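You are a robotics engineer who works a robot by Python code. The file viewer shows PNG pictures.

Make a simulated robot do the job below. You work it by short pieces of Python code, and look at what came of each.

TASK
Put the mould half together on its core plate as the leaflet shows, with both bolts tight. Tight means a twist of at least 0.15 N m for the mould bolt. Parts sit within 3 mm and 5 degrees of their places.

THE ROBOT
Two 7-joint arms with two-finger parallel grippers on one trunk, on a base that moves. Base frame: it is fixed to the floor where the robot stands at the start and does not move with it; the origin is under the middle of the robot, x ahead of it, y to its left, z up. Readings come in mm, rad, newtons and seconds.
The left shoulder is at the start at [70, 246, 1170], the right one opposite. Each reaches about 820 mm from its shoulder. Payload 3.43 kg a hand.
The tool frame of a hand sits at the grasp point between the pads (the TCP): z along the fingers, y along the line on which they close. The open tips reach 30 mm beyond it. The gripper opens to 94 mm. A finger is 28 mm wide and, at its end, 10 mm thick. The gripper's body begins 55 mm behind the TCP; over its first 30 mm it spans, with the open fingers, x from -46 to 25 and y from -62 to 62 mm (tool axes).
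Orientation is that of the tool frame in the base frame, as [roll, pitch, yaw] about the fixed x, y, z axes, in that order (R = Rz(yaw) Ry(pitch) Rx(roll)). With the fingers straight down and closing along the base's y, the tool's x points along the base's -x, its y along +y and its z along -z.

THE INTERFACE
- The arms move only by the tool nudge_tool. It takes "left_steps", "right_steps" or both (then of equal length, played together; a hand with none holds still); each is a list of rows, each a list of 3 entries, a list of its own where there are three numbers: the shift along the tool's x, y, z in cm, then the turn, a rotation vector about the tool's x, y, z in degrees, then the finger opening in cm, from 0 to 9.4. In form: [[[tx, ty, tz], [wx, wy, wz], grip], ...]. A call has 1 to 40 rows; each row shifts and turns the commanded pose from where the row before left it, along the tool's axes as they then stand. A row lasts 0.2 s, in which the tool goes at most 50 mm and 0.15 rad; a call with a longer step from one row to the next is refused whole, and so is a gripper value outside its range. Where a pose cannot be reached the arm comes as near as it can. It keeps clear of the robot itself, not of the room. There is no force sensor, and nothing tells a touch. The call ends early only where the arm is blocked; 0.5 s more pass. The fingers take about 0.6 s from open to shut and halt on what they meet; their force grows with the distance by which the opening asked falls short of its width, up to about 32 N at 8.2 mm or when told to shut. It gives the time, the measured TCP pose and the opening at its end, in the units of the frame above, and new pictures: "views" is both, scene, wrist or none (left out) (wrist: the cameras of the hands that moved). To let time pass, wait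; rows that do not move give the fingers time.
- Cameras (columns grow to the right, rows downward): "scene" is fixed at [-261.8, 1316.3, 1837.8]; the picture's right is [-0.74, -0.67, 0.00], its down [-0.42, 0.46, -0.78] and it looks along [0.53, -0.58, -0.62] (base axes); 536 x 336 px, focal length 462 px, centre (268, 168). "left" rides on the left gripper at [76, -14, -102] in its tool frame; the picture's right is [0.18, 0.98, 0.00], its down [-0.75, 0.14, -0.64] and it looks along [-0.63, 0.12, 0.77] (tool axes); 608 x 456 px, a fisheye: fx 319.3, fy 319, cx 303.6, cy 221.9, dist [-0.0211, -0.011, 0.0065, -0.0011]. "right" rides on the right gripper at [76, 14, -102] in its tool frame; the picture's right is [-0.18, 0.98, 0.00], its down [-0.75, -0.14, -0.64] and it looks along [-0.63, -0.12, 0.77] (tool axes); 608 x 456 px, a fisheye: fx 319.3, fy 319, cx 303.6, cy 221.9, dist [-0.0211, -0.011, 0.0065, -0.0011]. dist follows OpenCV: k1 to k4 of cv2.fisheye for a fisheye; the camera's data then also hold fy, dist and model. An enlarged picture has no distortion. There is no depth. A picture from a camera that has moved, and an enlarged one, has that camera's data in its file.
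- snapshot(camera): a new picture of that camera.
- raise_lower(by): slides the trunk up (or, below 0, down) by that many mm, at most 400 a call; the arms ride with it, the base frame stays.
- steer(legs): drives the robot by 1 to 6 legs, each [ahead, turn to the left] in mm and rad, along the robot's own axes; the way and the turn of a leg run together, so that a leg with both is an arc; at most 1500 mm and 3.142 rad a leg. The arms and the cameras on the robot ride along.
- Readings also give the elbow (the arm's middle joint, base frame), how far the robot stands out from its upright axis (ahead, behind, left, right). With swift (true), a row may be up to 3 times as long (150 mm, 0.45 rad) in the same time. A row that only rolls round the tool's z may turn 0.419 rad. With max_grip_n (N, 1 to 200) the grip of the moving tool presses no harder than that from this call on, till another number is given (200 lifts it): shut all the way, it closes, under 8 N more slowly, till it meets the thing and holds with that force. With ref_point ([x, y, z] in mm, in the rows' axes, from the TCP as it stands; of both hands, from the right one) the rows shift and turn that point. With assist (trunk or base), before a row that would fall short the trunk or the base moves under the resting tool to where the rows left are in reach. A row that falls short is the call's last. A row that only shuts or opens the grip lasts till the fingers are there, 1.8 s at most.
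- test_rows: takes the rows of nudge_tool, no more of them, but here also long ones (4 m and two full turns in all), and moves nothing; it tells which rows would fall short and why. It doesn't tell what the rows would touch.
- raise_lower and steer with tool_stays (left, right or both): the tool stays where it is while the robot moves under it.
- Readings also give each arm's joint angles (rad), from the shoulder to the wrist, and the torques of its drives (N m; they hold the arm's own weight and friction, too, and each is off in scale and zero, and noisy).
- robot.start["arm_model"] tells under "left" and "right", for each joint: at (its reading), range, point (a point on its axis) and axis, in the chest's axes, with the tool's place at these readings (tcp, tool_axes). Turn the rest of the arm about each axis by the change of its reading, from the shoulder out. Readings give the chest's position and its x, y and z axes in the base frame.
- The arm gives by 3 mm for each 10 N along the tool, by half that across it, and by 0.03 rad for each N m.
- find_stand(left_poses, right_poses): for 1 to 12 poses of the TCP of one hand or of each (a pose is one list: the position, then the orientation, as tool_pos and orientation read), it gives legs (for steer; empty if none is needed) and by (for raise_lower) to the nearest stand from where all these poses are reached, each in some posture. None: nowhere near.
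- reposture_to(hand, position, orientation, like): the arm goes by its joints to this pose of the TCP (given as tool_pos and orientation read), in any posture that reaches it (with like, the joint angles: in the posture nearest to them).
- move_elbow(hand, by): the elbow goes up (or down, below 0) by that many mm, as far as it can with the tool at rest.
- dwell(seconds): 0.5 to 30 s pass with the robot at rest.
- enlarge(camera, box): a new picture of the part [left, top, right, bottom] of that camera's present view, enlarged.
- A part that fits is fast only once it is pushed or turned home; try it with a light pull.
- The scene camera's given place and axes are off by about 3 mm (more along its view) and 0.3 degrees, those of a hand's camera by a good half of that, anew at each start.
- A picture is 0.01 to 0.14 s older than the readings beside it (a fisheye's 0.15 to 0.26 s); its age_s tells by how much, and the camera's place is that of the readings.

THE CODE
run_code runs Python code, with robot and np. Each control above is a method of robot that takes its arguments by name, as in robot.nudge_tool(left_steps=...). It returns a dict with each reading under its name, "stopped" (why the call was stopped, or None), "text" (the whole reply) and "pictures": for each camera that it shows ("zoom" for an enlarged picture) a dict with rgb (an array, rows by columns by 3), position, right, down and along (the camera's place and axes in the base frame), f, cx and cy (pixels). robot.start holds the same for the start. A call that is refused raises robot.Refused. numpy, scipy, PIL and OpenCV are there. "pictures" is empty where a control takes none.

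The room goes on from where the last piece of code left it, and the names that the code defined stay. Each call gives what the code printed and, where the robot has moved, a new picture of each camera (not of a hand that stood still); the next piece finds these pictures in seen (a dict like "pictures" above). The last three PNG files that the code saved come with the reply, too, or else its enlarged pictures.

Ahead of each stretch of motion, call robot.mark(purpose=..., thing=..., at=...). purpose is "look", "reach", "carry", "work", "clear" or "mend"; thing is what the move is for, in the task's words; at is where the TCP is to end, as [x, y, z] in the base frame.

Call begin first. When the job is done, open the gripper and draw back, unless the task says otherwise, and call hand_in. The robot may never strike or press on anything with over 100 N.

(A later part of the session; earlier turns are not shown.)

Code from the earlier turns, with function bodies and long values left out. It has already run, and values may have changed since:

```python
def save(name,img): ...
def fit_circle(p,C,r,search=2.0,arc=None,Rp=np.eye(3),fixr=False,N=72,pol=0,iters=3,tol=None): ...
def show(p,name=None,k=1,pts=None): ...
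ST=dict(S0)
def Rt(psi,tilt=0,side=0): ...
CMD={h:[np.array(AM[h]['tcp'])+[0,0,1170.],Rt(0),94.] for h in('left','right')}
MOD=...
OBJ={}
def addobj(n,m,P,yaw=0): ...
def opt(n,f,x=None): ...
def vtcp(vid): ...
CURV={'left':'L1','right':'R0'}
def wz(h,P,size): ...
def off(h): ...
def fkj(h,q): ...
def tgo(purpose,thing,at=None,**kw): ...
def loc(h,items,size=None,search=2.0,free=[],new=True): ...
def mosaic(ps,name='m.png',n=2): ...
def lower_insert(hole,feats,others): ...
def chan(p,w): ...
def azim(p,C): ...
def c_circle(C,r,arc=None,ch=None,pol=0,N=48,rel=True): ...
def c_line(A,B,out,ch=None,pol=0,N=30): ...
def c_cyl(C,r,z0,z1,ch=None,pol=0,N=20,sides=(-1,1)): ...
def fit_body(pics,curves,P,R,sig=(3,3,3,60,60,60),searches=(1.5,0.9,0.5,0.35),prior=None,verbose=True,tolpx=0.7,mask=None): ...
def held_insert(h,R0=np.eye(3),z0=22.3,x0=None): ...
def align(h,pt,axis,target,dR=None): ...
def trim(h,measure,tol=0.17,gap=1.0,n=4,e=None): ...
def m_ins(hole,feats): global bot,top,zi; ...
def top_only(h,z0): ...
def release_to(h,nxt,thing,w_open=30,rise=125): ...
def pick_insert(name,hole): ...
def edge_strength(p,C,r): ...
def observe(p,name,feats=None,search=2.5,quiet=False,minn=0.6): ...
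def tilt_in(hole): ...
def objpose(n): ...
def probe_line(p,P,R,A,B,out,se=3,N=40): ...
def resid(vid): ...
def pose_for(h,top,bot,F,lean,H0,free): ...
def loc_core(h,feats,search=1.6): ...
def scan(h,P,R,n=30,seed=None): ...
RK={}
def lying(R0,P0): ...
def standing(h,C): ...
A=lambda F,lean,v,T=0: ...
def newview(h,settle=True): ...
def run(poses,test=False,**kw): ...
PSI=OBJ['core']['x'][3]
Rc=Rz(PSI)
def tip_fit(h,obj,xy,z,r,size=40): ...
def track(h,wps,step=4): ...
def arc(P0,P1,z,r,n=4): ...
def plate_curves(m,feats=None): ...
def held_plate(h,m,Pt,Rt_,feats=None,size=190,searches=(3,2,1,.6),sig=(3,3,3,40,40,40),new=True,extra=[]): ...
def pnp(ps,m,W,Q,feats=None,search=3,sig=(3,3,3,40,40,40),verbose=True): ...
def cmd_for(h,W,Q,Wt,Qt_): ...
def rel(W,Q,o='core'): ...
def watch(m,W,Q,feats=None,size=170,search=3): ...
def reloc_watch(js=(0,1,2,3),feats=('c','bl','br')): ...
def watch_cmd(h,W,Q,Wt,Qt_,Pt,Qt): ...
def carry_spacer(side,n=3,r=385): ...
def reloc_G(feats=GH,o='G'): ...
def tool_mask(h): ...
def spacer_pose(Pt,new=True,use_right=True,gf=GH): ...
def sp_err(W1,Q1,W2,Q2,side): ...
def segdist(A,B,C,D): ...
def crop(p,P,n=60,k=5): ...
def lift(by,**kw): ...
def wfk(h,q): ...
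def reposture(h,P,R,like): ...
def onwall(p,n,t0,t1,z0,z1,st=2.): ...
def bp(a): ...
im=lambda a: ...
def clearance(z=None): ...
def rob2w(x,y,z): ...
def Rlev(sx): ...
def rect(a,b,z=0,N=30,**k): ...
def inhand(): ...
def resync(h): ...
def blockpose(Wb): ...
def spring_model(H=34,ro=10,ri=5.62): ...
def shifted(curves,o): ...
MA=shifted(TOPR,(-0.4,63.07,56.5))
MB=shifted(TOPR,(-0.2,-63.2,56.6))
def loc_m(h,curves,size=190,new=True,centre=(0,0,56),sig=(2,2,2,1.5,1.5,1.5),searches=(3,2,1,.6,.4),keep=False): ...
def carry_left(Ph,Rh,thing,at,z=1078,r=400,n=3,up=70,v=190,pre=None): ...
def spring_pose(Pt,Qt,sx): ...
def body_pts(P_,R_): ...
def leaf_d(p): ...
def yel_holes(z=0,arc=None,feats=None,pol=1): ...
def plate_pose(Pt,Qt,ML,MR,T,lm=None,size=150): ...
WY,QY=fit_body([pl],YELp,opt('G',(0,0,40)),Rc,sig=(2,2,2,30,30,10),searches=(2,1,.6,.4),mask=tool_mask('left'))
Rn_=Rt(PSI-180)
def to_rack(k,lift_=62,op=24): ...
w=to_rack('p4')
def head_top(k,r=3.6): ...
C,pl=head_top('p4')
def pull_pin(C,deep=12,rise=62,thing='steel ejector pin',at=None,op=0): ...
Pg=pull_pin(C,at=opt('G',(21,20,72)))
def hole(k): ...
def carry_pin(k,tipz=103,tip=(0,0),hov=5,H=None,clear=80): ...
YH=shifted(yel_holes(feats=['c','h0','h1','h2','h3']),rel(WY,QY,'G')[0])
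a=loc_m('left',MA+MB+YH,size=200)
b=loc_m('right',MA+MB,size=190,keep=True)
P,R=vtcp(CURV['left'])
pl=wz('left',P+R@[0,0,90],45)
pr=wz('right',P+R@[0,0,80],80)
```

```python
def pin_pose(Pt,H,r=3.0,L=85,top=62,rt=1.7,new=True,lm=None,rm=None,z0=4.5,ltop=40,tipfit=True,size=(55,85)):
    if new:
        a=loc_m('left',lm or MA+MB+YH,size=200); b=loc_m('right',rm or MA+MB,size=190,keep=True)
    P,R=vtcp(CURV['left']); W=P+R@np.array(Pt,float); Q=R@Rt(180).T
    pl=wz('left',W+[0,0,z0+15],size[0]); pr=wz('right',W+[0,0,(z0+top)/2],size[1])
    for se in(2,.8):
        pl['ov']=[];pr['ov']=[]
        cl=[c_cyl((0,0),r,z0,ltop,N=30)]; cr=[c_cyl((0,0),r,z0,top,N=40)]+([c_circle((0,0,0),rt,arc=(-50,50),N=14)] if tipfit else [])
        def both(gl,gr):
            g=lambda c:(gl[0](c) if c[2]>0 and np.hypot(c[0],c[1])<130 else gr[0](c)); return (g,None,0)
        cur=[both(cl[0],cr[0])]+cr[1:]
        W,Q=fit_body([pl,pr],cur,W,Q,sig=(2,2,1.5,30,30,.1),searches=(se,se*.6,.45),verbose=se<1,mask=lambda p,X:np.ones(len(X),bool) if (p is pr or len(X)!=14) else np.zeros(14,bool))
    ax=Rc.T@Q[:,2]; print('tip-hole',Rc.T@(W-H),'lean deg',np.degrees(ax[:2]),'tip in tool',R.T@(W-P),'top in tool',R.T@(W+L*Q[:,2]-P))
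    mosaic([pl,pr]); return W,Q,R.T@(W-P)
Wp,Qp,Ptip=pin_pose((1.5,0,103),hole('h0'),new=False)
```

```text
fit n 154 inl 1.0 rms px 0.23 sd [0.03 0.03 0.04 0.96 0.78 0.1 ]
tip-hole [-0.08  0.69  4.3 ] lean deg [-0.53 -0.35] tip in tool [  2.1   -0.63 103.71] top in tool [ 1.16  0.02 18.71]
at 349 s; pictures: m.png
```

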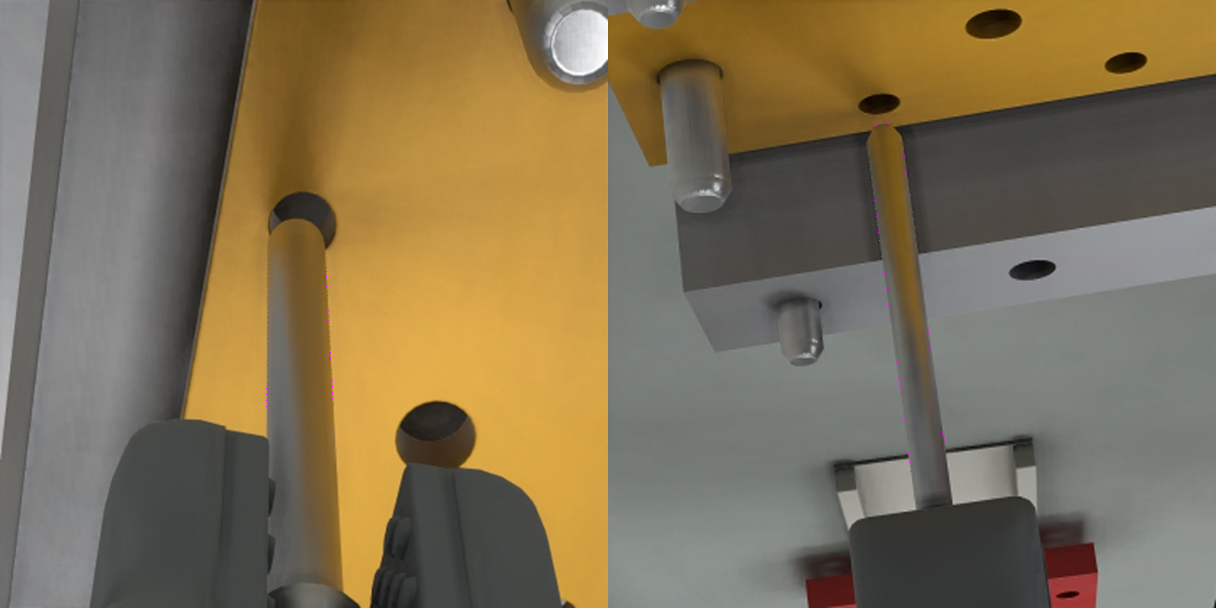

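```python
def feed(Wp,Qp,H,depth,v=30):
    h=Wp[2]-H[2]; Pc,Rn=align('left',Wp,Qp[:,2],np.r_[H[:2],Wp[2]])
    tgo(None,None,left=[(Pc-[0,0,1],Rn,None,10,0.3),(Pc-[0,0,h+4],None,None,15),(Pc-[0,0,h+depth],None,None,v)])
feed(Wp,Qp,hole('h0'),46)
Wp,Qp,_=pin_pose(Ptip,hole('h0')-[0,0,46],z0=49,ltop=68,top=66,tipfit=False,size=(50,60))
```

```text
13 rows: every row is in reach
left tcp [ 553.5  187.1 1026.6] cmd [ 552.12  186.09 1026.71] d [ 1.38  1.01 -0.11] drot [0.13 0.27 0.13] w 8.6 
  q [2.108, 0.072, 0.908, 1.709, -0.693, -1.129, -1.033] elbow [507.4, 474.4, 1391.4] tq [15.69, 2.75, 5.98, -3.04, -0.12, -0.06, -0.08] chest [133.3, 301.7, 1259.4] t 351.6
fit n 319 inl 0.99 rms px 0.29 sd [0.08 0.06 0.06 1.02 1.09 0.46]
left view corr [-0.49 -0.86 -0.71 -0.22  0.2  -0.09] true-cmd [ 1.35  0.15 -0.2 ]
fit n 320 inl 0.99 rms px 0.13 sd [0.05 0.11 0.06 0.4  0.59 0.32]
right view corr [-0.08  0.02  0.04 -0.02  0.04  0.03] true-cmd [-0.06 -1.24  0.59]
fit n 140 inl 0.77 rms px 0.31 sd [0.15 0.16 1.5  2.75 2.61 0.11]
tip-hole [ 0.1  -0.28  0.11] lean deg [ 0.78 -0.11] tip in tool [  1.08  -0.54 103.71] top in tool [ 1.16 -0.   18.71]
at 352 s; pictures: scene, left, m.png
```

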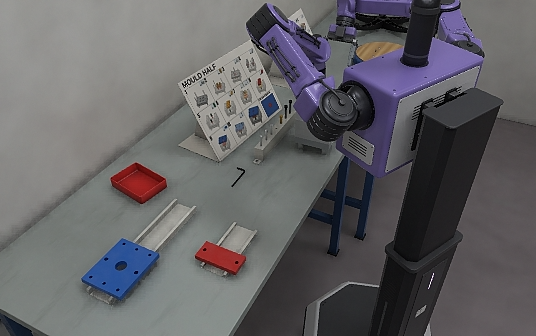

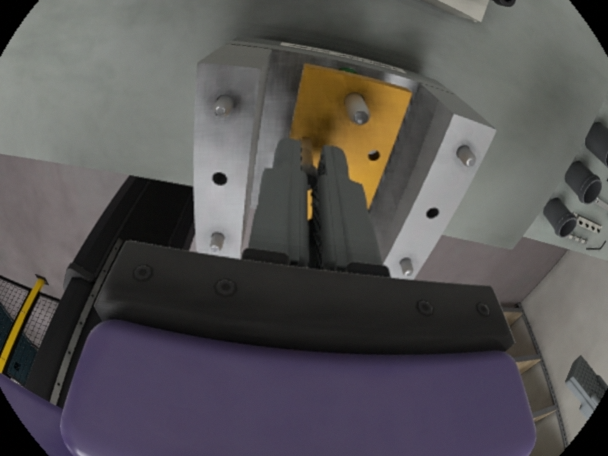

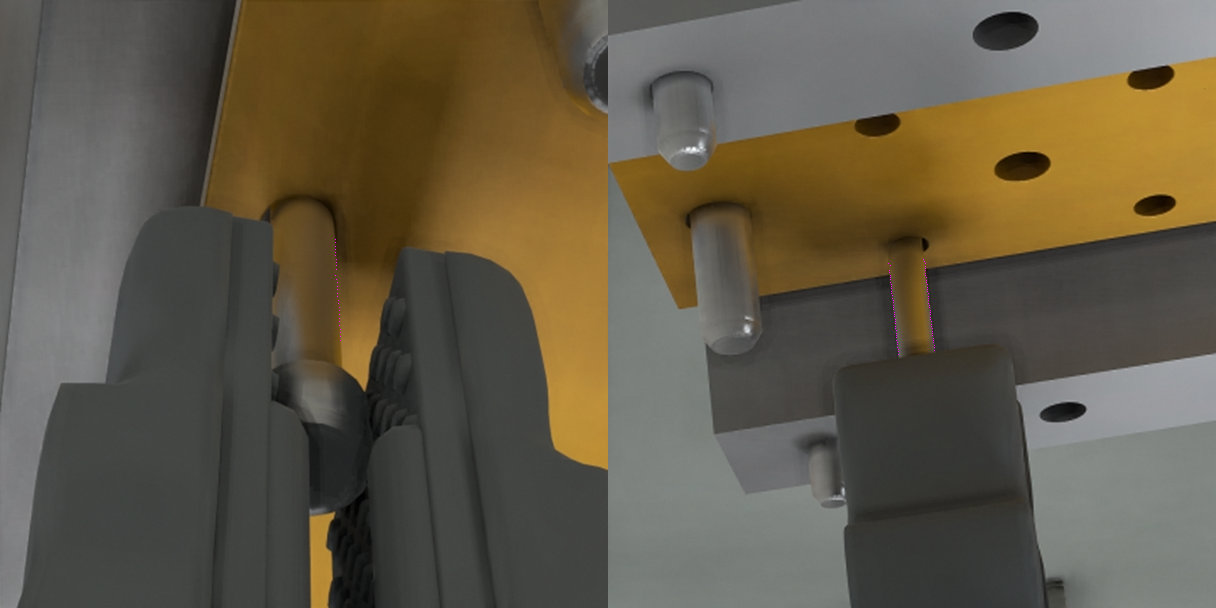

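```python
def finish_pin(Wp,Qp,H,L=85,gap=1.2,op=16,k=0.85):
    P,R=vtcp(CURV['left']); top=Wp+L*Qp[:,2]; e=(H-top)*k; e[2]=0; dz=P[2]-30-(H[2]+gap); Pc=CMD['left'][0]+e
    print('shift',Rc.T@e,'down',dz)
    tgo(None,None,left=[(Pc-[0,0,3],None,None,15),(Pc-[0,0,dz-3],None,None,25),(Pc-[0,0,dz],None,None,12),(None,None,None,20,0.3),(None,None,op,50,0.3),(None,None,None,20,0.3)])
finish_pin(Wp,Qp,hole('h0'))
newview('left'); b=loc_m('right',MA+MB,size=190,keep=True); P,R=vtcp(CURV['left'])
pl=wz('left',hole('h0')+[0,0,8],50); pr=wz('right',hole('h0')+[0,0,8],70); print(off('left'))
save('a.png',np.hstack([show(pl,pts=[hole('h0')+[0,0,8]]),show(pr,pts=[hole('h0')+[0,0,8]])]))
```

```text
shift [-1.07  0.38  0.  ] down 26.618892108248474
13 rows: every row is in reach
left tcp [552.8 186.5 999.2] cmd [ 550.99  186.11 1000.09] d [ 1.81  0.39 -0.89] drot [0.05 0.12 0.13] w 15.4 
  q [2.054, 0.052, 0.887, 1.696, -0.757, -1.084, -1.021] elbow [511.2, 463.9, 1377.1] tq [14.96, 3.13, 6.05, -2.37, -0.01, 0.06, -0.11] chest [133.2, 301.7, 1259.2] t 354.7
fit n 320 inl 0.99 rms px 0.14 sd [0.05 0.11 0.06 0.4  0.59 0.32]
right view corr [ 0.03  0.32 -0.17 -0.39 -0.16 -0.11] true-cmd [-0.03 -0.92  0.42]
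[ 1.36  0.3  -0.23]
at 355 s; pictures: scene, left, a.png
```

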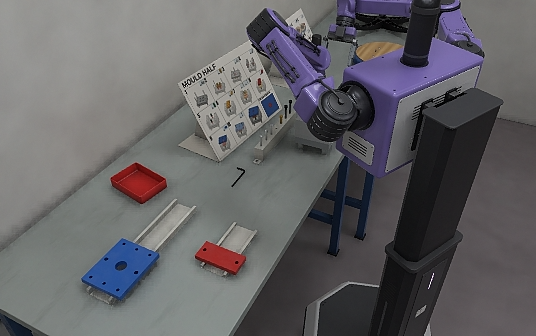

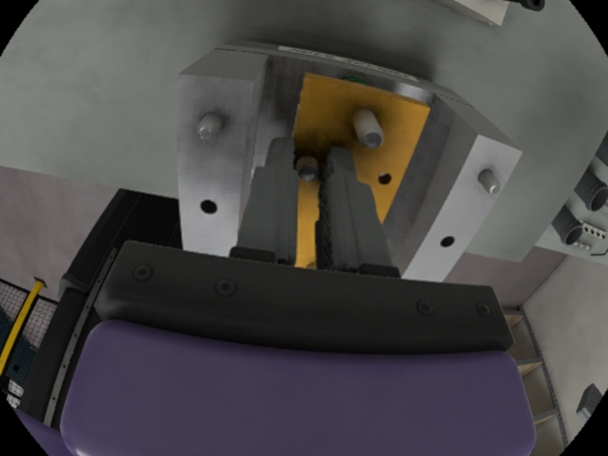

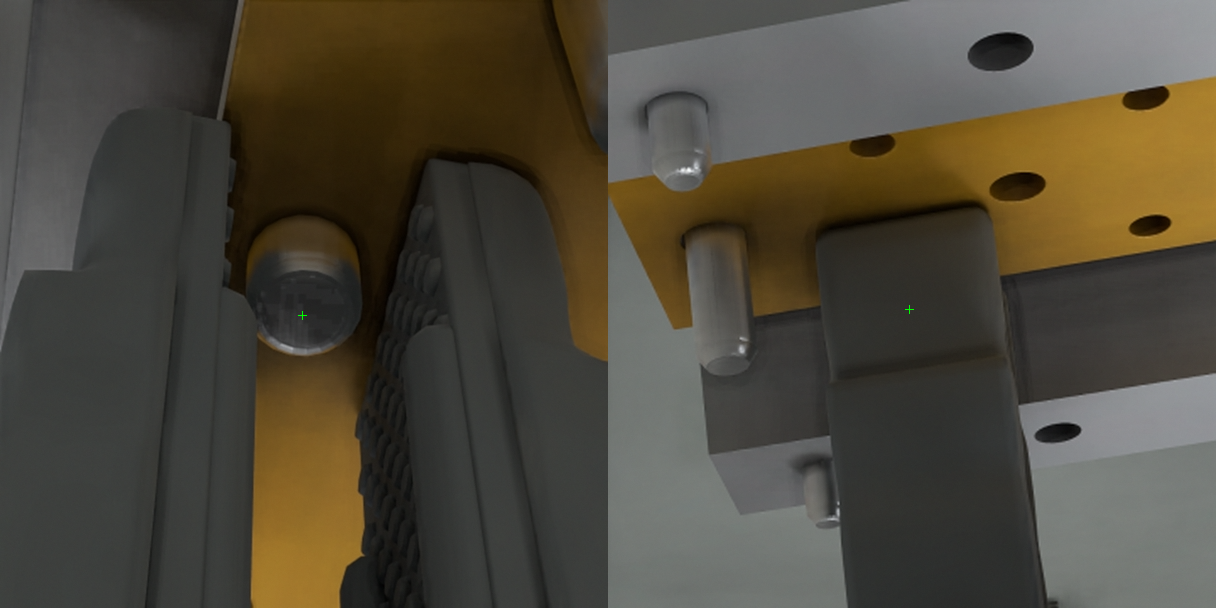

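```python
def fetch_pin(k,hk,thing='steel ejector pin',r=3.6,tipz=103.5,deep=12,op=24,H=None,clear=80,pull=62,hov=5,lift_=45):
    tgo('reach',thing,at=RK[k]+[0,0,30-deep],left=to_rack(k,lift_,op))
    newview('left'); C,pl=head_top(k,r); assert np.linalg.norm(C-RK[k])<2.8
    H=hole(hk) if H is None else H
    Pg=pull_pin(C,deep=deep,at=H+[0,0,31],thing=thing); assert ST['left_width']>7
    c=list(CMD['left']); CMD['left']=[Pg+[0,0,pull],c[1],c[2]]; w=carry_pin(hk,tipz=tipz,tip=(1,0),H=H,clear=clear,hov=hov); CMD['left']=c
    tgo(None,None,left=[(Pg+[0,0,6],None,None,30),(Pg+[0,0,pull+10],None,None,80)]+w,win=0.5)
    assert ST['left_width']>7
def set_free(feats):
    global YH; YH=shifted(yel_holes(feats=feats),rel(WY,QY,'G')[0]) if feats else []
fetch_pin('p3','h3'); set_free(['c','h1','h2'])
Wp,Qp,Ptip=pin_pose((1,0,103.5),hole('h3'))
```

```text
11 rows: every row is in reach
left tcp [650.9 295.8 990.4] cmd [650.48 294.42 991.63] d [ 0.42  1.38 -1.23] drot [-0.18  0.06  0.13] w 23.5 
  q [2.019, 0.354, 0.785, 1.662, -0.813, -1.134, -1.304] elbow [525.1, 553.2, 1357.7] tq [16.38, 0.13, 6.32, -2.23, -0.05, 0.11, -0.12] chest [134.1, 302.0, 1257.8] t 357.8
p3 head [-0.21 -1.35  0.  ] r 3.49 n 1.0 in tool [-1.24  1.34 40.91]
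11 rows: every row is in reach
left tcp [651.2 291.7 966.8] cmd [649.71 292.64 968.73] d [ 1.49 -0.94 -1.93] drot [-0.21  0.17  0.13] w 8.8 
  q [1.97, 0.326, 0.768, 1.632, -0.846, -1.087, -1.309] elbow [532.4, 545.0, 1347.3] tq [17.23, 0.35, 6.4, -1.86, 0.01, 0.08, -0.09] chest [134.0, 302.1, 1257.8] t 360.8
width 8.8
19 rows: every row is in reach
left tcp [ 513.2  174.3 1077.4] cmd [ 511.64  173.02 1077.61] d [ 1.56  1.28 -0.21] drot [-0.21  0.17  0.13] w 8.8 
  q [2.25, 0.051, 0.986, 1.787, -0.574, -1.189, -0.951] elbow [483.4, 468.9, 1429.6] tq [13.41, 3.57, 5.59, -3.46, -0.1, 0.12, -0.14] chest [132.9, 302.2, 1258.0] t 365.0
fit n 444 inl 1.0 rms px 0.18 sd [0.05 0.05 0.06 0.94 0.97 0.29]
left view corr [ 0.66 -0.66 -0.77  0.3  -0.49  0.69] true-cmd [ 2.18  0.55 -0.74]
fit n 335 inl 0.99 rms px 0.15 sd [0.05 0.11 0.06 0.37 0.59 0.32]
right view corr [ 0.11 -0.09 -0.08  0.05  0.08 -0.15] true-cmd [ 0.08 -1.01  0.34]
fit n 154 inl 0.99 rms px 0.17 sd [0.03 0.03 0.04 0.94 0.76 0.1 ]
tip-hole [1.22 1.02 3.61] lean deg [-0.11 -0.82] tip in tool [  0.85  -1.41 104.45] top in tool [ 0.42 -0.02 19.46]
at 366 s; pictures: scene, left, m.png
```

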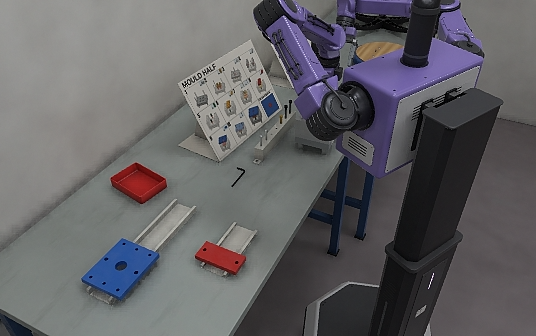

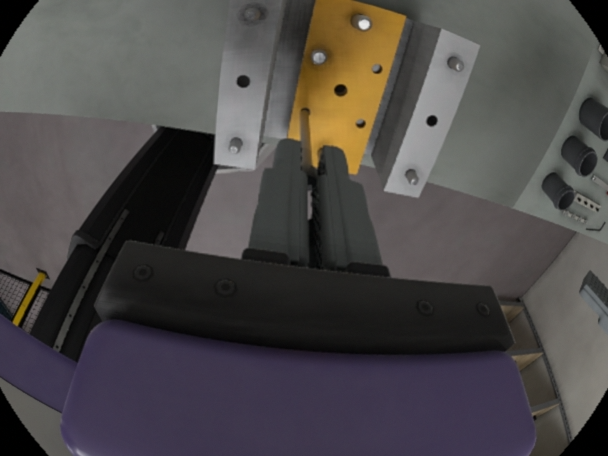

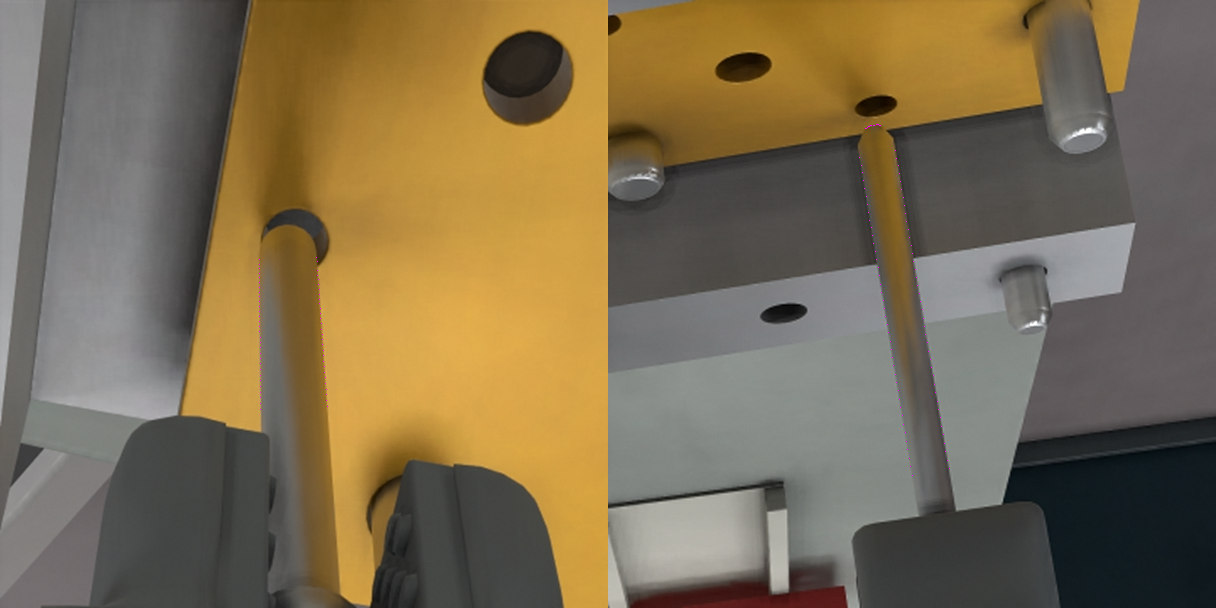

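```python
feed(Wp,Qp,hole('h3'),46)
Wp,Qp,_=pin_pose(Ptip,hole('h3')-[0,0,46],z0=49,ltop=68,top=66,tipfit=False,size=(50,60))
```

```text
13 rows: every row is in reach
left tcp [ 511.3  173.3 1028.1] cmd [ 510.51  173.16 1028.01] d [0.79 0.14 0.09] drot [-0.14  0.2   0.14] w 8.8 
  q [2.178, 0.002, 0.92, 1.792, -0.688, -1.051, -0.951] elbow [491.3, 452.4, 1407.2] tq [13.49, 3.84, 5.55, -2.73, -0.03, 0.18, -0.13] chest [132.9, 302.1, 1258.0] t 368.5
fit n 444 inl 1.0 rms px 0.26 sd [0.05 0.05 0.06 0.92 0.96 0.33]
left view corr [ 0.18 -0.77  0.21  0.57 -1.62  0.32] true-cmd [ 1.1   0.08 -0.13]
fit n 321 inl 0.98 rms px 0.12 sd [0.05 0.11 0.06 0.38 0.61 0.32]
right view corr [-0.05  0.09  0.05 -0.16 -0.08  0.01] true-cmd [ 0.03 -0.93  0.39]
fit n 140 inl 0.76 rms px 0.21 sd [0.14 0.15 1.5  2.49 2.46 0.1 ]
tip-hole [-0.58 -0.6   0.61] lean deg [-0.34  0.39] tip in tool [  1.44  -0.83 104.45] top in tool [ 0.5  -0.1  19.46]
at 369 s; pictures: scene, left, m.png
```

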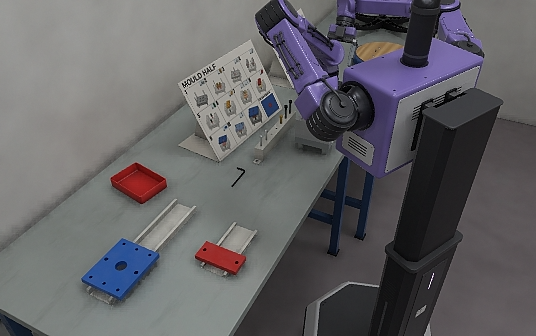

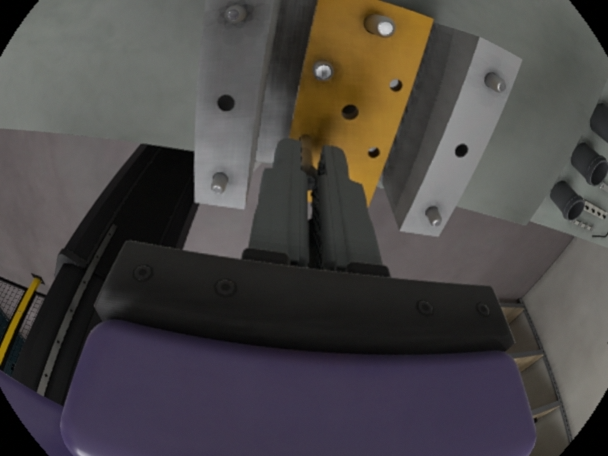

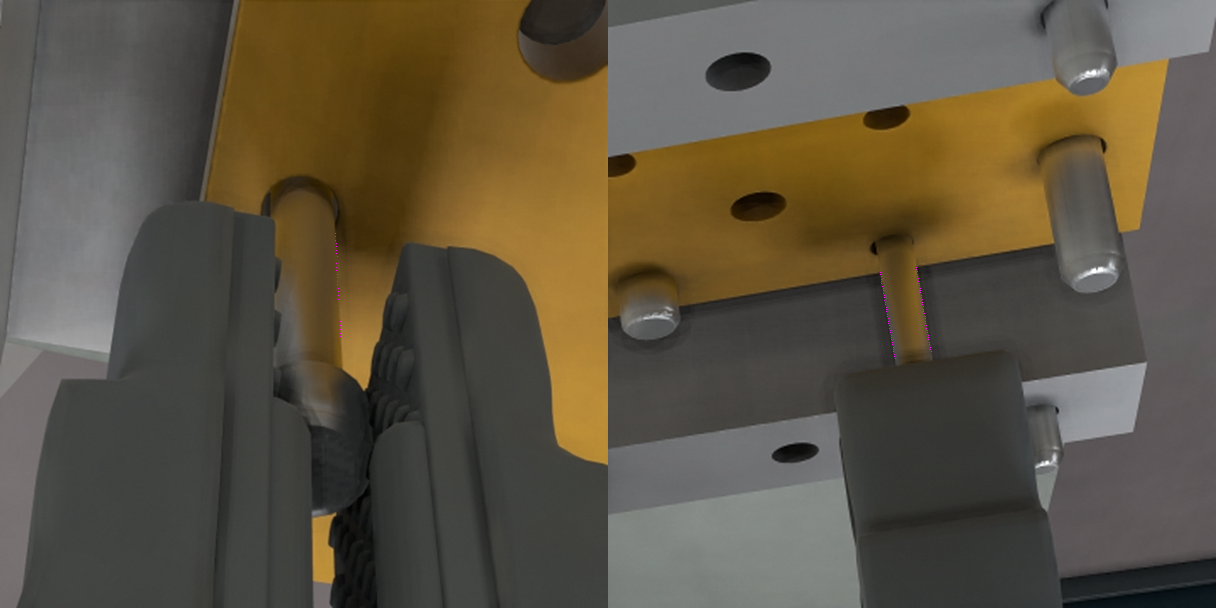

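```python
finish_pin(Wp,Qp,hole('h3'))
newview('left'); pchk=wz('left',hole('h3')+[0,0,8],50); print(off('left')); chk=show(pchk,pts=[hole('h3')+[0,0,8]])
assert off('left')[2]<1.5
fetch_pin('p2','h2'); set_free(['c','h1'])
Wp,Qp,Ptip=pin_pose((1,0,104),hole('h2')); save('chk.png',chk)
```

```text
shift [0.93 0.02 0.  ] down 27.86703429411159
14 rows: every row is in reach
left tcp [ 512.2  174.6 1000. ] cmd [ 511.38  173.47 1000.14] d [ 0.82  1.13 -0.14] drot [-0.18  0.31  0.08] w 16.0 
  q [2.121, -0.023, 0.887, 1.777, -0.754, -1.002, -0.944] elbow [495.7, 446.5, 1392.4] tq [13.95, 3.26, 5.96, -3.0, -0.03, 0.19, -0.14] chest [132.7, 302.6, 1257.5] t 372.3
[ 1.69  1.27 -0.05]
13 rows: every row is in reach
left tcp [639.7 333.2 992.8] cmd [640.07 332.86 991.95] d [-0.37  0.34  0.85] drot [-0.27 -0.03  0.13] w 23.9 
  q [2.087, 0.452, 0.717, 1.785, -0.859, -1.086, -1.323] elbow [516.4, 580.9, 1374.6] tq [15.81, -0.51, 6.06, -1.87, -0.09, 0.12, -0.07] chest [133.4, 302.4, 1258.9] t 375.8
p2 head [-0.36 -0.66  0.  ] r 3.5 n 1.0 in tool [-1.07  0.74 42.79]
11 rows: every row is in reach
left tcp [639.5 332.  967.3] cmd [639.33 331.62 967.17] d [0.17 0.38 0.13] drot [-0.27 -0.03  0.13] w 8.7 
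  q [2.035, 0.424, 0.698, 1.763, -0.906, -1.028, -1.325] elbow [523.9, 575.7, 1363.0] tq [16.29, -0.22, 6.18, -1.64, 0.0, 0.04, -0.1] chest [133.5, 302.5, 1258.9] t 379.3
width 8.7
21 rows: every row is in reach
left tcp [ 523.9  136.2 1077. ] cmd [ 523.97  134.97 1077.55] d [-0.07  1.23 -0.55] drot [-0.27 -0.03  0.13] w 8.7 
  q [2.218, -0.073, 0.977, 1.614, -0.496, -1.215, -1.0] elbow [479.0, 433.6, 1419.2] tq [14.15, 4.4, 5.39, -3.29, -0.1, 0.13, -0.09] chest [133.5, 302.4, 1258.7] t 383.8
fit n 372 inl 0.97 rms px 0.3 sd [0.06 0.05 0.06 1.06 1.03 0.39]
left view corr [-0.46 -0.39 -0.67 -0.18 -1.7  -0.49] true-cmd [ 0.47  0.99 -0.8 ]
fit n 333 inl 0.99 rms px 0.13 sd [0.05 0.11 0.06 0.37 0.59 0.32]
right view corr [-0.01 -0.01 -0.01  0.01  0.11  0.15] true-cmd [ 0.02 -0.94  0.39]
fit n 154 inl 0.95 rms px 0.37 sd [0.03 0.03 0.05 0.94 0.84 0.1 ]
tip-hole [-0.62  0.68  2.34] lean deg [ 0.14 -0.01] tip in tool [  0.11  -0.43 105.65] top in tool [ 0.36 -0.   20.66]
at 384 s; pictures: scene, left, m.png, chk.png
```

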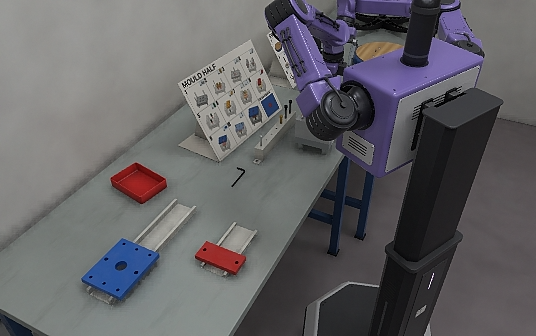

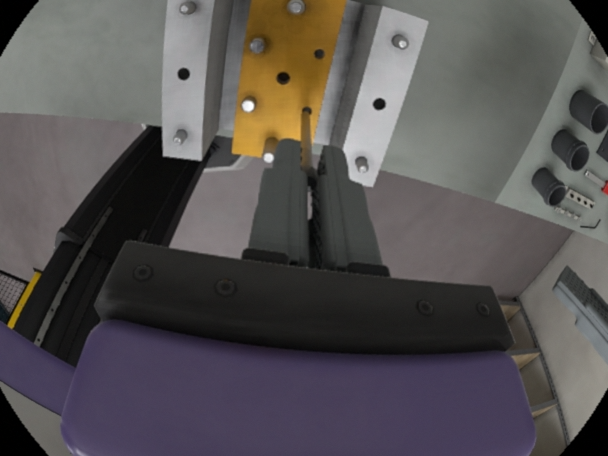

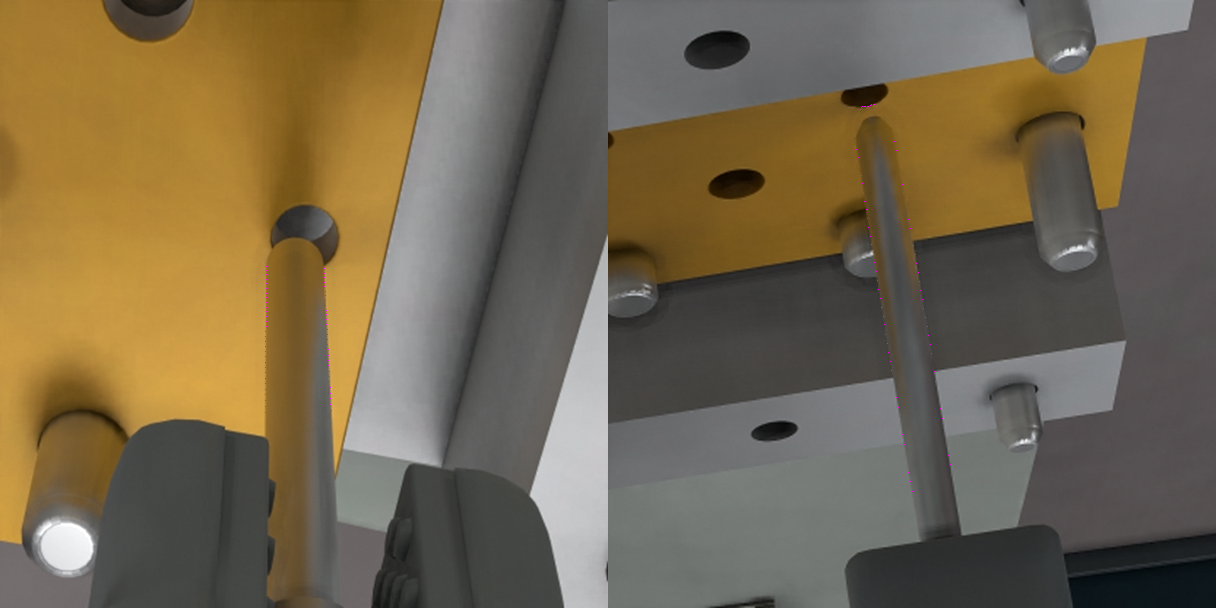

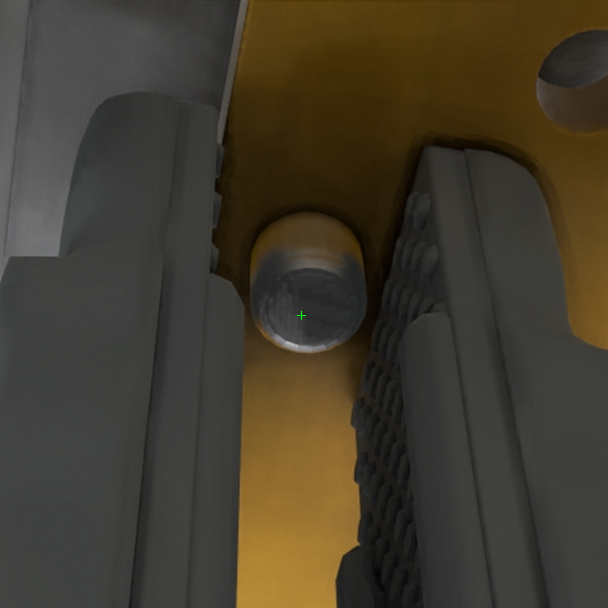

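```python
Wp=Wp+2.0*Qp[:,2]; Ptip[2]-=2.0
feed(Wp,Qp,hole('h2'),46)
Wp,Qp,_=pin_pose(Ptip,hole('h2')-[0,0,46],z0=49,ltop=68,top=66,tipfit=False,size=(50,60))
```

```text
13 rows: every row is in reach
left tcp [ 525.   135.4 1026.2] cmd [ 524.53  134.46 1027.21] d [ 0.47  0.94 -1.01] drot [-0.3   0.11  0.13] w 8.7 
  q [2.136, -0.126, 0.911, 1.599, -0.581, -1.103, -1.014] elbow [485.7, 417.9, 1396.1] tq [14.33, 3.99, 5.29, -3.29, -0.07, 0.13, -0.11] chest [133.5, 302.4, 1258.7] t 387.2
fit n 390 inl 0.98 rms px 0.25 sd [0.05 0.04 0.05 1.   0.98 0.32]
left view corr [ 0.11 -0.27 -0.06 -0.15 -1.1  -0.2 ] true-cmd [ 0.65  0.6  -1.49]
fit n 325 inl 0.99 rms px 0.14 sd [0.05 0.11 0.06 0.37 0.6  0.32]
right view corr [-0.05  0.03  0.04 -0.02 -0.22  0.01] true-cmd [-0.03 -0.91  0.43]
fit n 138 inl 0.62 rms px 0.5 sd [0.21 0.18 1.5  3.06 3.71 0.1 ]
tip-hole [-0.72 -0.5  -0.68] lean deg [0.52 0.06] tip in tool [ -0.42  -0.37 103.65] top in tool [ 0.4  -0.01 18.66]
at 388 s; pictures: scene, left, m.png
```

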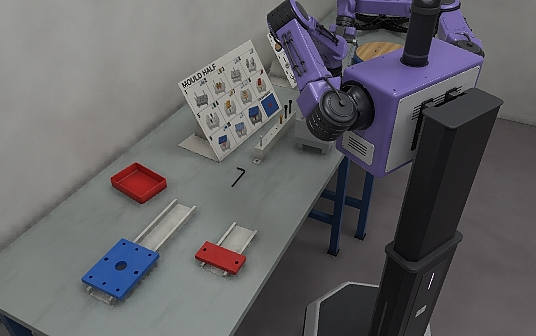

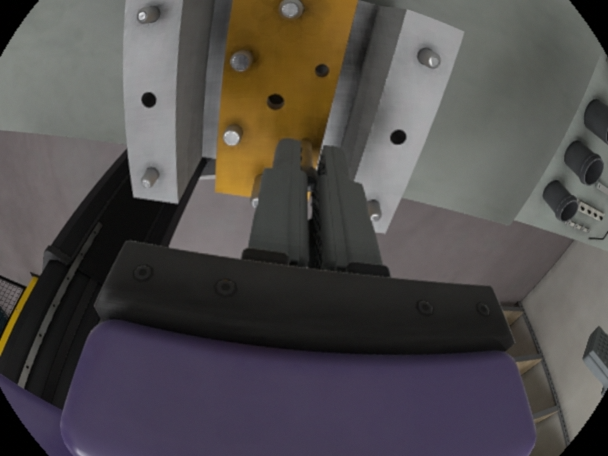

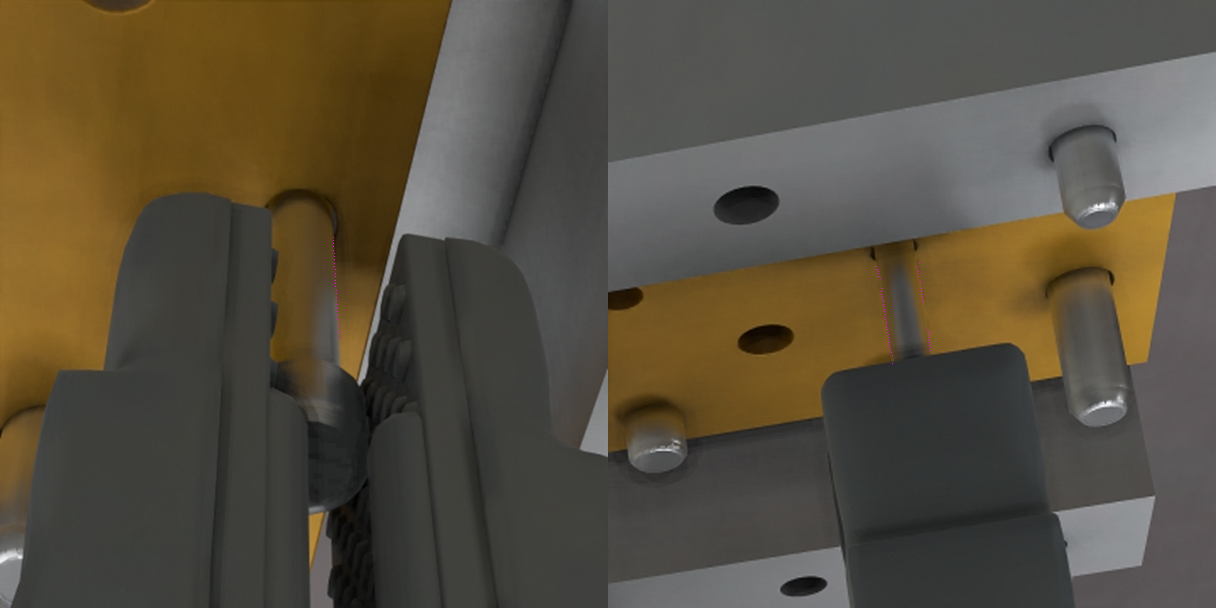

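```python
finish_pin(Wp,Qp,hole('h2'))
newview('left'); pchk=wz('left',hole('h2')+[0,0,8],50); print(off('left')); chk=show(pchk,pts=[hole('h2')+[0,0,8]])
assert off('left')[2]<1.5
fetch_pin('p1','h1'); set_free(['c'])
Wp,Qp,Ptip=pin_pose((1,0,103.8),hole('h1'),tipfit=False); save('chk.png',chk)
```

```text
shift [-0.04  0.35  0.  ] down 25.77143108432483
13 rows: every row is in reach
left tcp [ 524.5  136.3 1000.4] cmd [ 524.38  134.78 1001.44] d [ 0.12  1.52 -1.04] drot [-0.3   0.11  0.13] w 15.5 
  q [2.084, -0.145, 0.885, 1.588, -0.637, -1.058, -1.007] elbow [489.8, 410.9, 1383.0] tq [14.74, 3.82, 5.45, -2.84, 0.0, 0.05, -0.1] chest [133.6, 302.2, 1259.0] t 390.3
[ 0.66  0.9  -1.09]
15 rows: every row is in reach
left tcp [628.6 371.7 990.3] cmd [629.2  371.52 991.32] d [-0.6   0.18 -1.02] drot [-0.16  0.01  0.13] w 23.7 
  q [2.176, 0.518, 0.607, 1.897, -0.892, -1.012, -1.368] elbow [502.7, 601.9, 1388.0] tq [14.88, -1.11, 5.82, -1.68, -0.08, 0.12, -0.07] chest [133.4, 302.6, 1260.2] t 394.2
p1 head [-0.28 -0.17  0.  ] r 3.52 n 1.0 in tool [-0.27  1.55 40.99]
11 rows: every row is in reach
left tcp [629.7 371.2 966.5] cmd [629.49 369.87 968.34] d [ 0.21  1.33 -1.84] drot [-0.23 -0.14  0.13] w 8.8 
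  q [2.121, 0.494, 0.592, 1.873, -0.941, -0.955, -1.37] elbow [512.2, 597.4, 1375.4] tq [15.08, -0.52, 5.58, -1.46, 0.01, -0.07, -0.1] chest [133.2, 302.6, 1260.2] t 397.9
width 8.8
21 rows: every row is in reach
left tcp [ 564.5  150.1 1077.4] cmd [ 563.93  147.93 1077.44] d [ 0.57  2.17 -0.04] drot [-0.12 -0.1   0.13] w 8.9 
  q [2.211, -0.052, 0.913, 1.541, -0.449, -1.23, -1.119] elbow [482.0, 439.9, 1414.4] tq [14.94, 3.85, 5.38, -4.08, -0.01, 0.09, -0.11] chest [133.0, 303.3, 1258.9] t 402.5
fit n 344 inl 0.99 rms px 0.34 sd [0.07 0.05 0.07 1.16 0.93 0.41]
left view corr [-0.43 -0.84 -0.03 -0.12 -1.14 -0.12] true-cmd [ 0.64 -0.42 -0.09]
fit n 331 inl 0.99 rms px 0.15 sd [0.05 0.11 0.06 0.39 0.59 0.32]
right view corr [ 0.03 -0.1  -0.08  0.17  0.14  0.02] true-cmd [ 0.   -1.02  0.35]
fit n 140 inl 0.96 rms px 0.41 sd [0.04 0.03 1.5  1.06 0.97 0.1 ]
tip-hole [-1.42 -0.82  4.91] lean deg [0.01 0.13] tip in tool [ -0.57  -0.1  103.8 ] top in tool [-0.39 -0.07 18.8 ]
at 403 s; pictures: scene, left, m.png, chk.png
```

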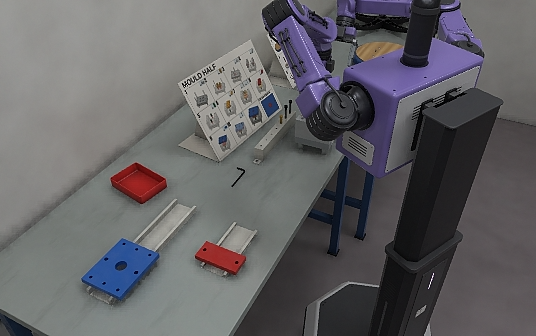

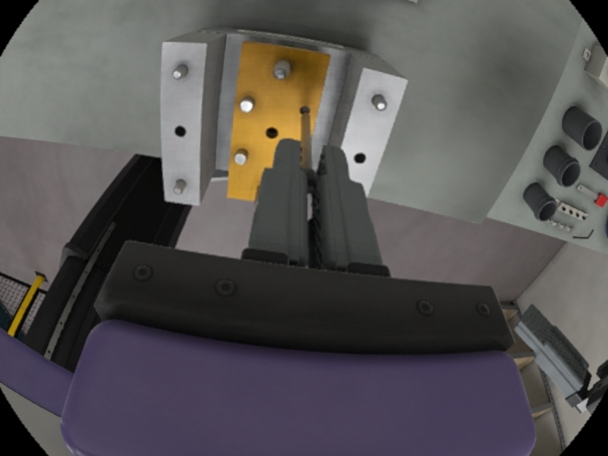

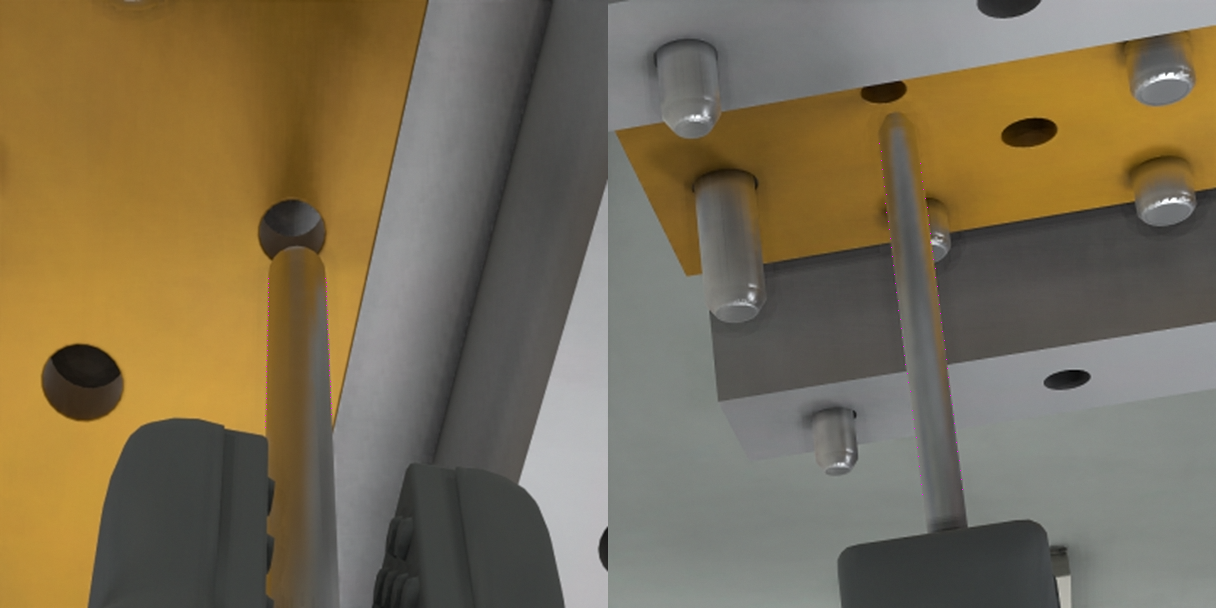

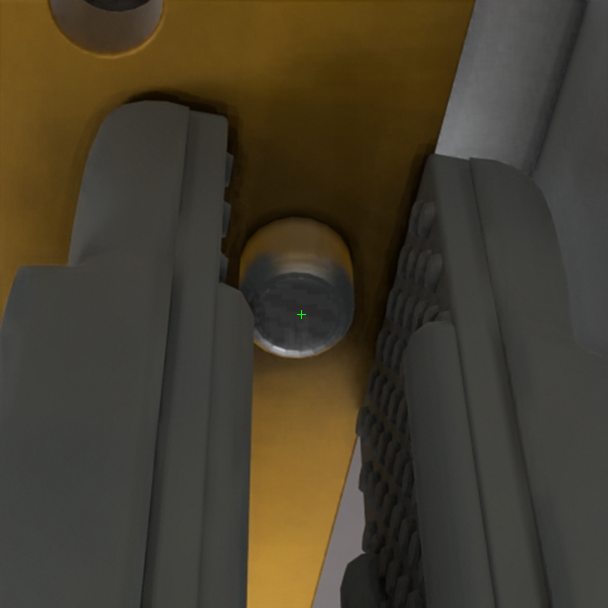

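```python
feed(Wp,Qp,hole('h1'),46)
Wp,Qp,_=pin_pose(Ptip,hole('h1')-[0,0,46],z0=49,ltop=68,top=66,tipfit=False,size=(50,60))
```

```text
14 rows: every row is in reach
left tcp [ 566.   149.2 1025.3] cmd [ 565.08  148.92 1026.53] d [ 0.92  0.28 -1.23] drot [-0.25 -0.14  0.13] w 8.9 
  q [2.126, -0.094, 0.85, 1.532, -0.534, -1.115, -1.136] elbow [491.3, 425.6, 1390.9] tq [15.24, 3.56, 5.07, -3.55, -0.08, 0.12, -0.12] chest [133.0, 303.2, 1258.9] t 406.2
fit n 282 inl 0.97 rms px 0.27 sd [0.08 0.05 0.06 1.11 1.15 0.49]
left view corr [-0.19  0.55 -0.8  -0.32 -0.66 -0.05] true-cmd [ 0.85  0.33 -1.2 ]
fit n 327 inl 0.99 rms px 0.18 sd [0.05 0.11 0.06 0.39 0.6  0.32]
right view corr [ 0.05  0.12  0.04 -0.2   0.12 -0.04] true-cmd [ 0.06 -0.9   0.38]
fit n 138 inl 0.64 rms px 0.4 sd [0.19 0.17 1.5  2.92 3.26 0.1 ]
tip-hole [ 0.16  0.37 -1.11] lean deg [0.03 0.1 ] tip in tool [ -0.71  -0.05 103.8 ] top in tool [-0.6   0.03 18.8 ]
at 407 s; pictures: scene, left, m.png
```

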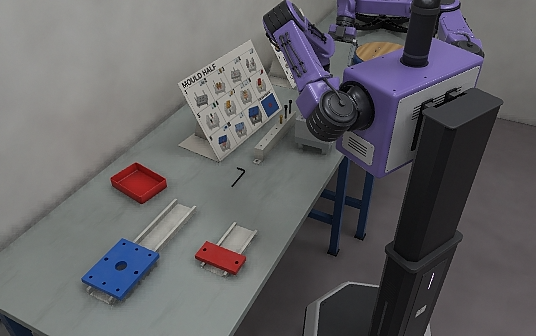

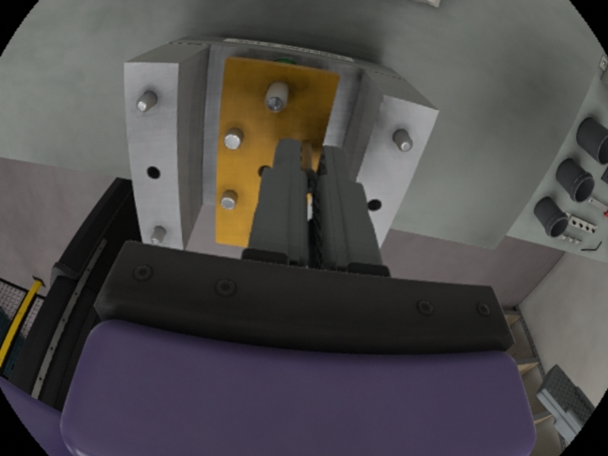

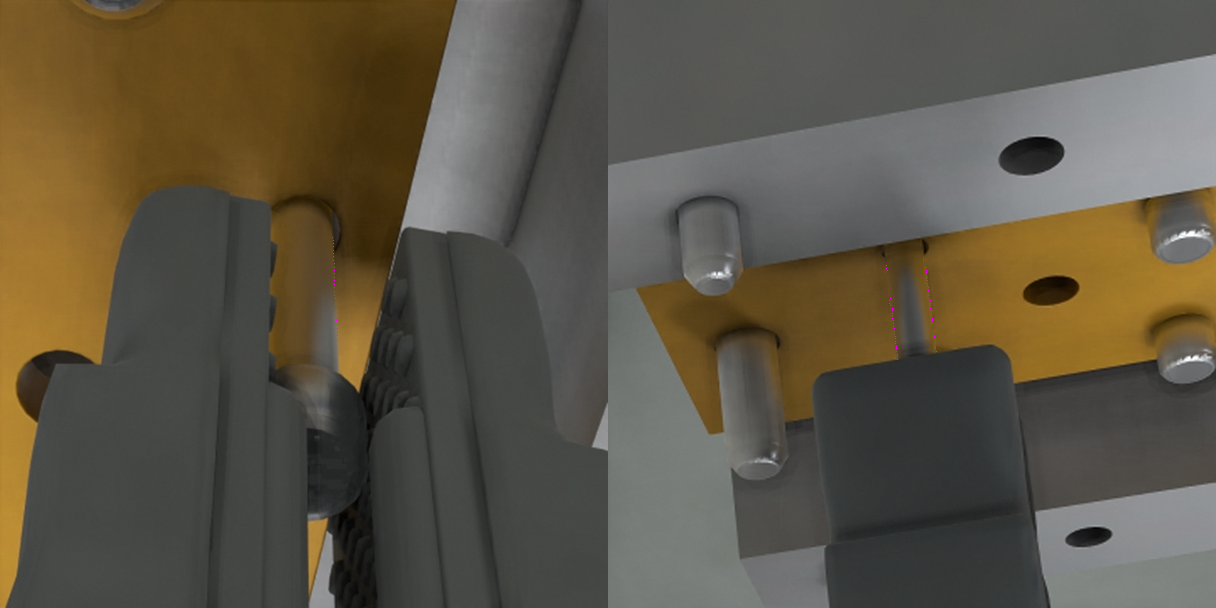

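```python
finish_pin(Wp,Qp,hole('h1'))
newview('left'); pchk=wz('left',hole('h1')+[0,0,8],50); print(off('left')); chk=show(pchk,pts=[hole('h1')+[0,0,8]])
assert off('left')[2]<1.5
fetch_pin('br','c',thing='brass pin',r=4.6,tipz=96.5,op=25,hov=6); set_free([])
Wp,Qp,Ptip=pin_pose((0.5,0,96.3),hole('c'),r=4,L=77.5,top=55,ltop=35,tipfit=False); save('chk.png',chk)
```

```text
shift [-0.17 -0.44  0.  ] down 25.48894648331543
13 rows: every row is in reach
left tcp [ 566.8  149.6 1000.5] cmd [ 565.06  148.45 1001.04] d [ 1.74  1.15 -0.54] drot [-0.29 -0.03  0.13] w 15.8 
  q [2.08, -0.119, 0.817, 1.518, -0.571, -1.063, -1.143] elbow [495.0, 416.4, 1377.6] tq [15.75, 3.26, 5.19, -3.21, 0.03, 0.0, -0.09] chest [132.9, 303.3, 1258.9] t 409.6
[ 1.95  1.17 -0.7 ]
11 rows: every row is in reach
left tcp [672.4 219.7 981.2] cmd [671.98 217.13 983.86] d [ 0.42  2.57 -2.66] drot [-0.1   0.21  0.08] w 24.8 
  q [1.943, 0.066, 0.754, 1.337, -0.595, -1.141, -1.398] elbow [526.8, 468.2, 1343.6] tq [18.68, 1.26, 5.43, -2.81, -0.04, 0.14, -0.07] chest [133.0, 303.4, 1259.2] t 412.8
br head [-0.42 -0.44  0.  ] r 4.5 n 1.0 in tool [-1.85  1.92 40.13]
11 rows: every row is in reach
left tcp [672.5 216.  961. ] cmd [670.74 214.63 961.73] d [ 1.76  1.37 -0.73] drot [0.03 0.19 0.19] w 10.3 
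  q [1.897, 0.038, 0.737, 1.302, -0.614, -1.11, -1.407] elbow [528.1, 457.8, 1329.1] tq [18.36, 1.43, 5.45, -3.01, 0.0, 0.17, -0.1] chest [132.9, 303.4, 1259.2] t 416.5
width 10.3
18 rows: every row is in reach
left tcp [ 538.8  160.7 1069.1] cmd [ 537.78  160.47 1071.52] d [ 1.02  0.23 -2.42] drot [0.03 0.19 0.19] w 10.3 
  q [2.26, -0.037, 0.902, 1.667, -0.475, -1.15, -1.087] elbow [476.0, 446.9, 1428.3] tq [14.16, 4.14, 5.14, -3.55, -0.08, 0.11, -0.08] chest [133.0, 303.2, 1259.2] t 420.6
fit n 317 inl 1.0 rms px 0.18 sd [0.06 0.05 0.06 1.   0.95 0.35]
left view corr [-0.29 -0.65 -0.1  -0.1  -0.85 -1.46] true-cmd [ 1.09 -0.1  -2.05]
fit n 307 inl 0.94 rms px 0.16 sd [0.05 0.11 0.06 0.41 0.59 0.33]
right view corr [-0.01 -0.07  0.    0.07 -0.05 -0.07] true-cmd [ 0.05 -0.97  0.38]
fit n 140 inl 0.96 rms px 0.39 sd [0.03 0.03 1.5  1.2  1.05 0.1 ]
tip-hole [-0.5   0.31  4.45] lean deg [-0.32 -0.58] tip in tool [ 0.23 -0.88 96.3 ] top in tool [-0.36 -0.01 18.8 ]
at 421 s; pictures: scene, left, m.png, chk.png
```

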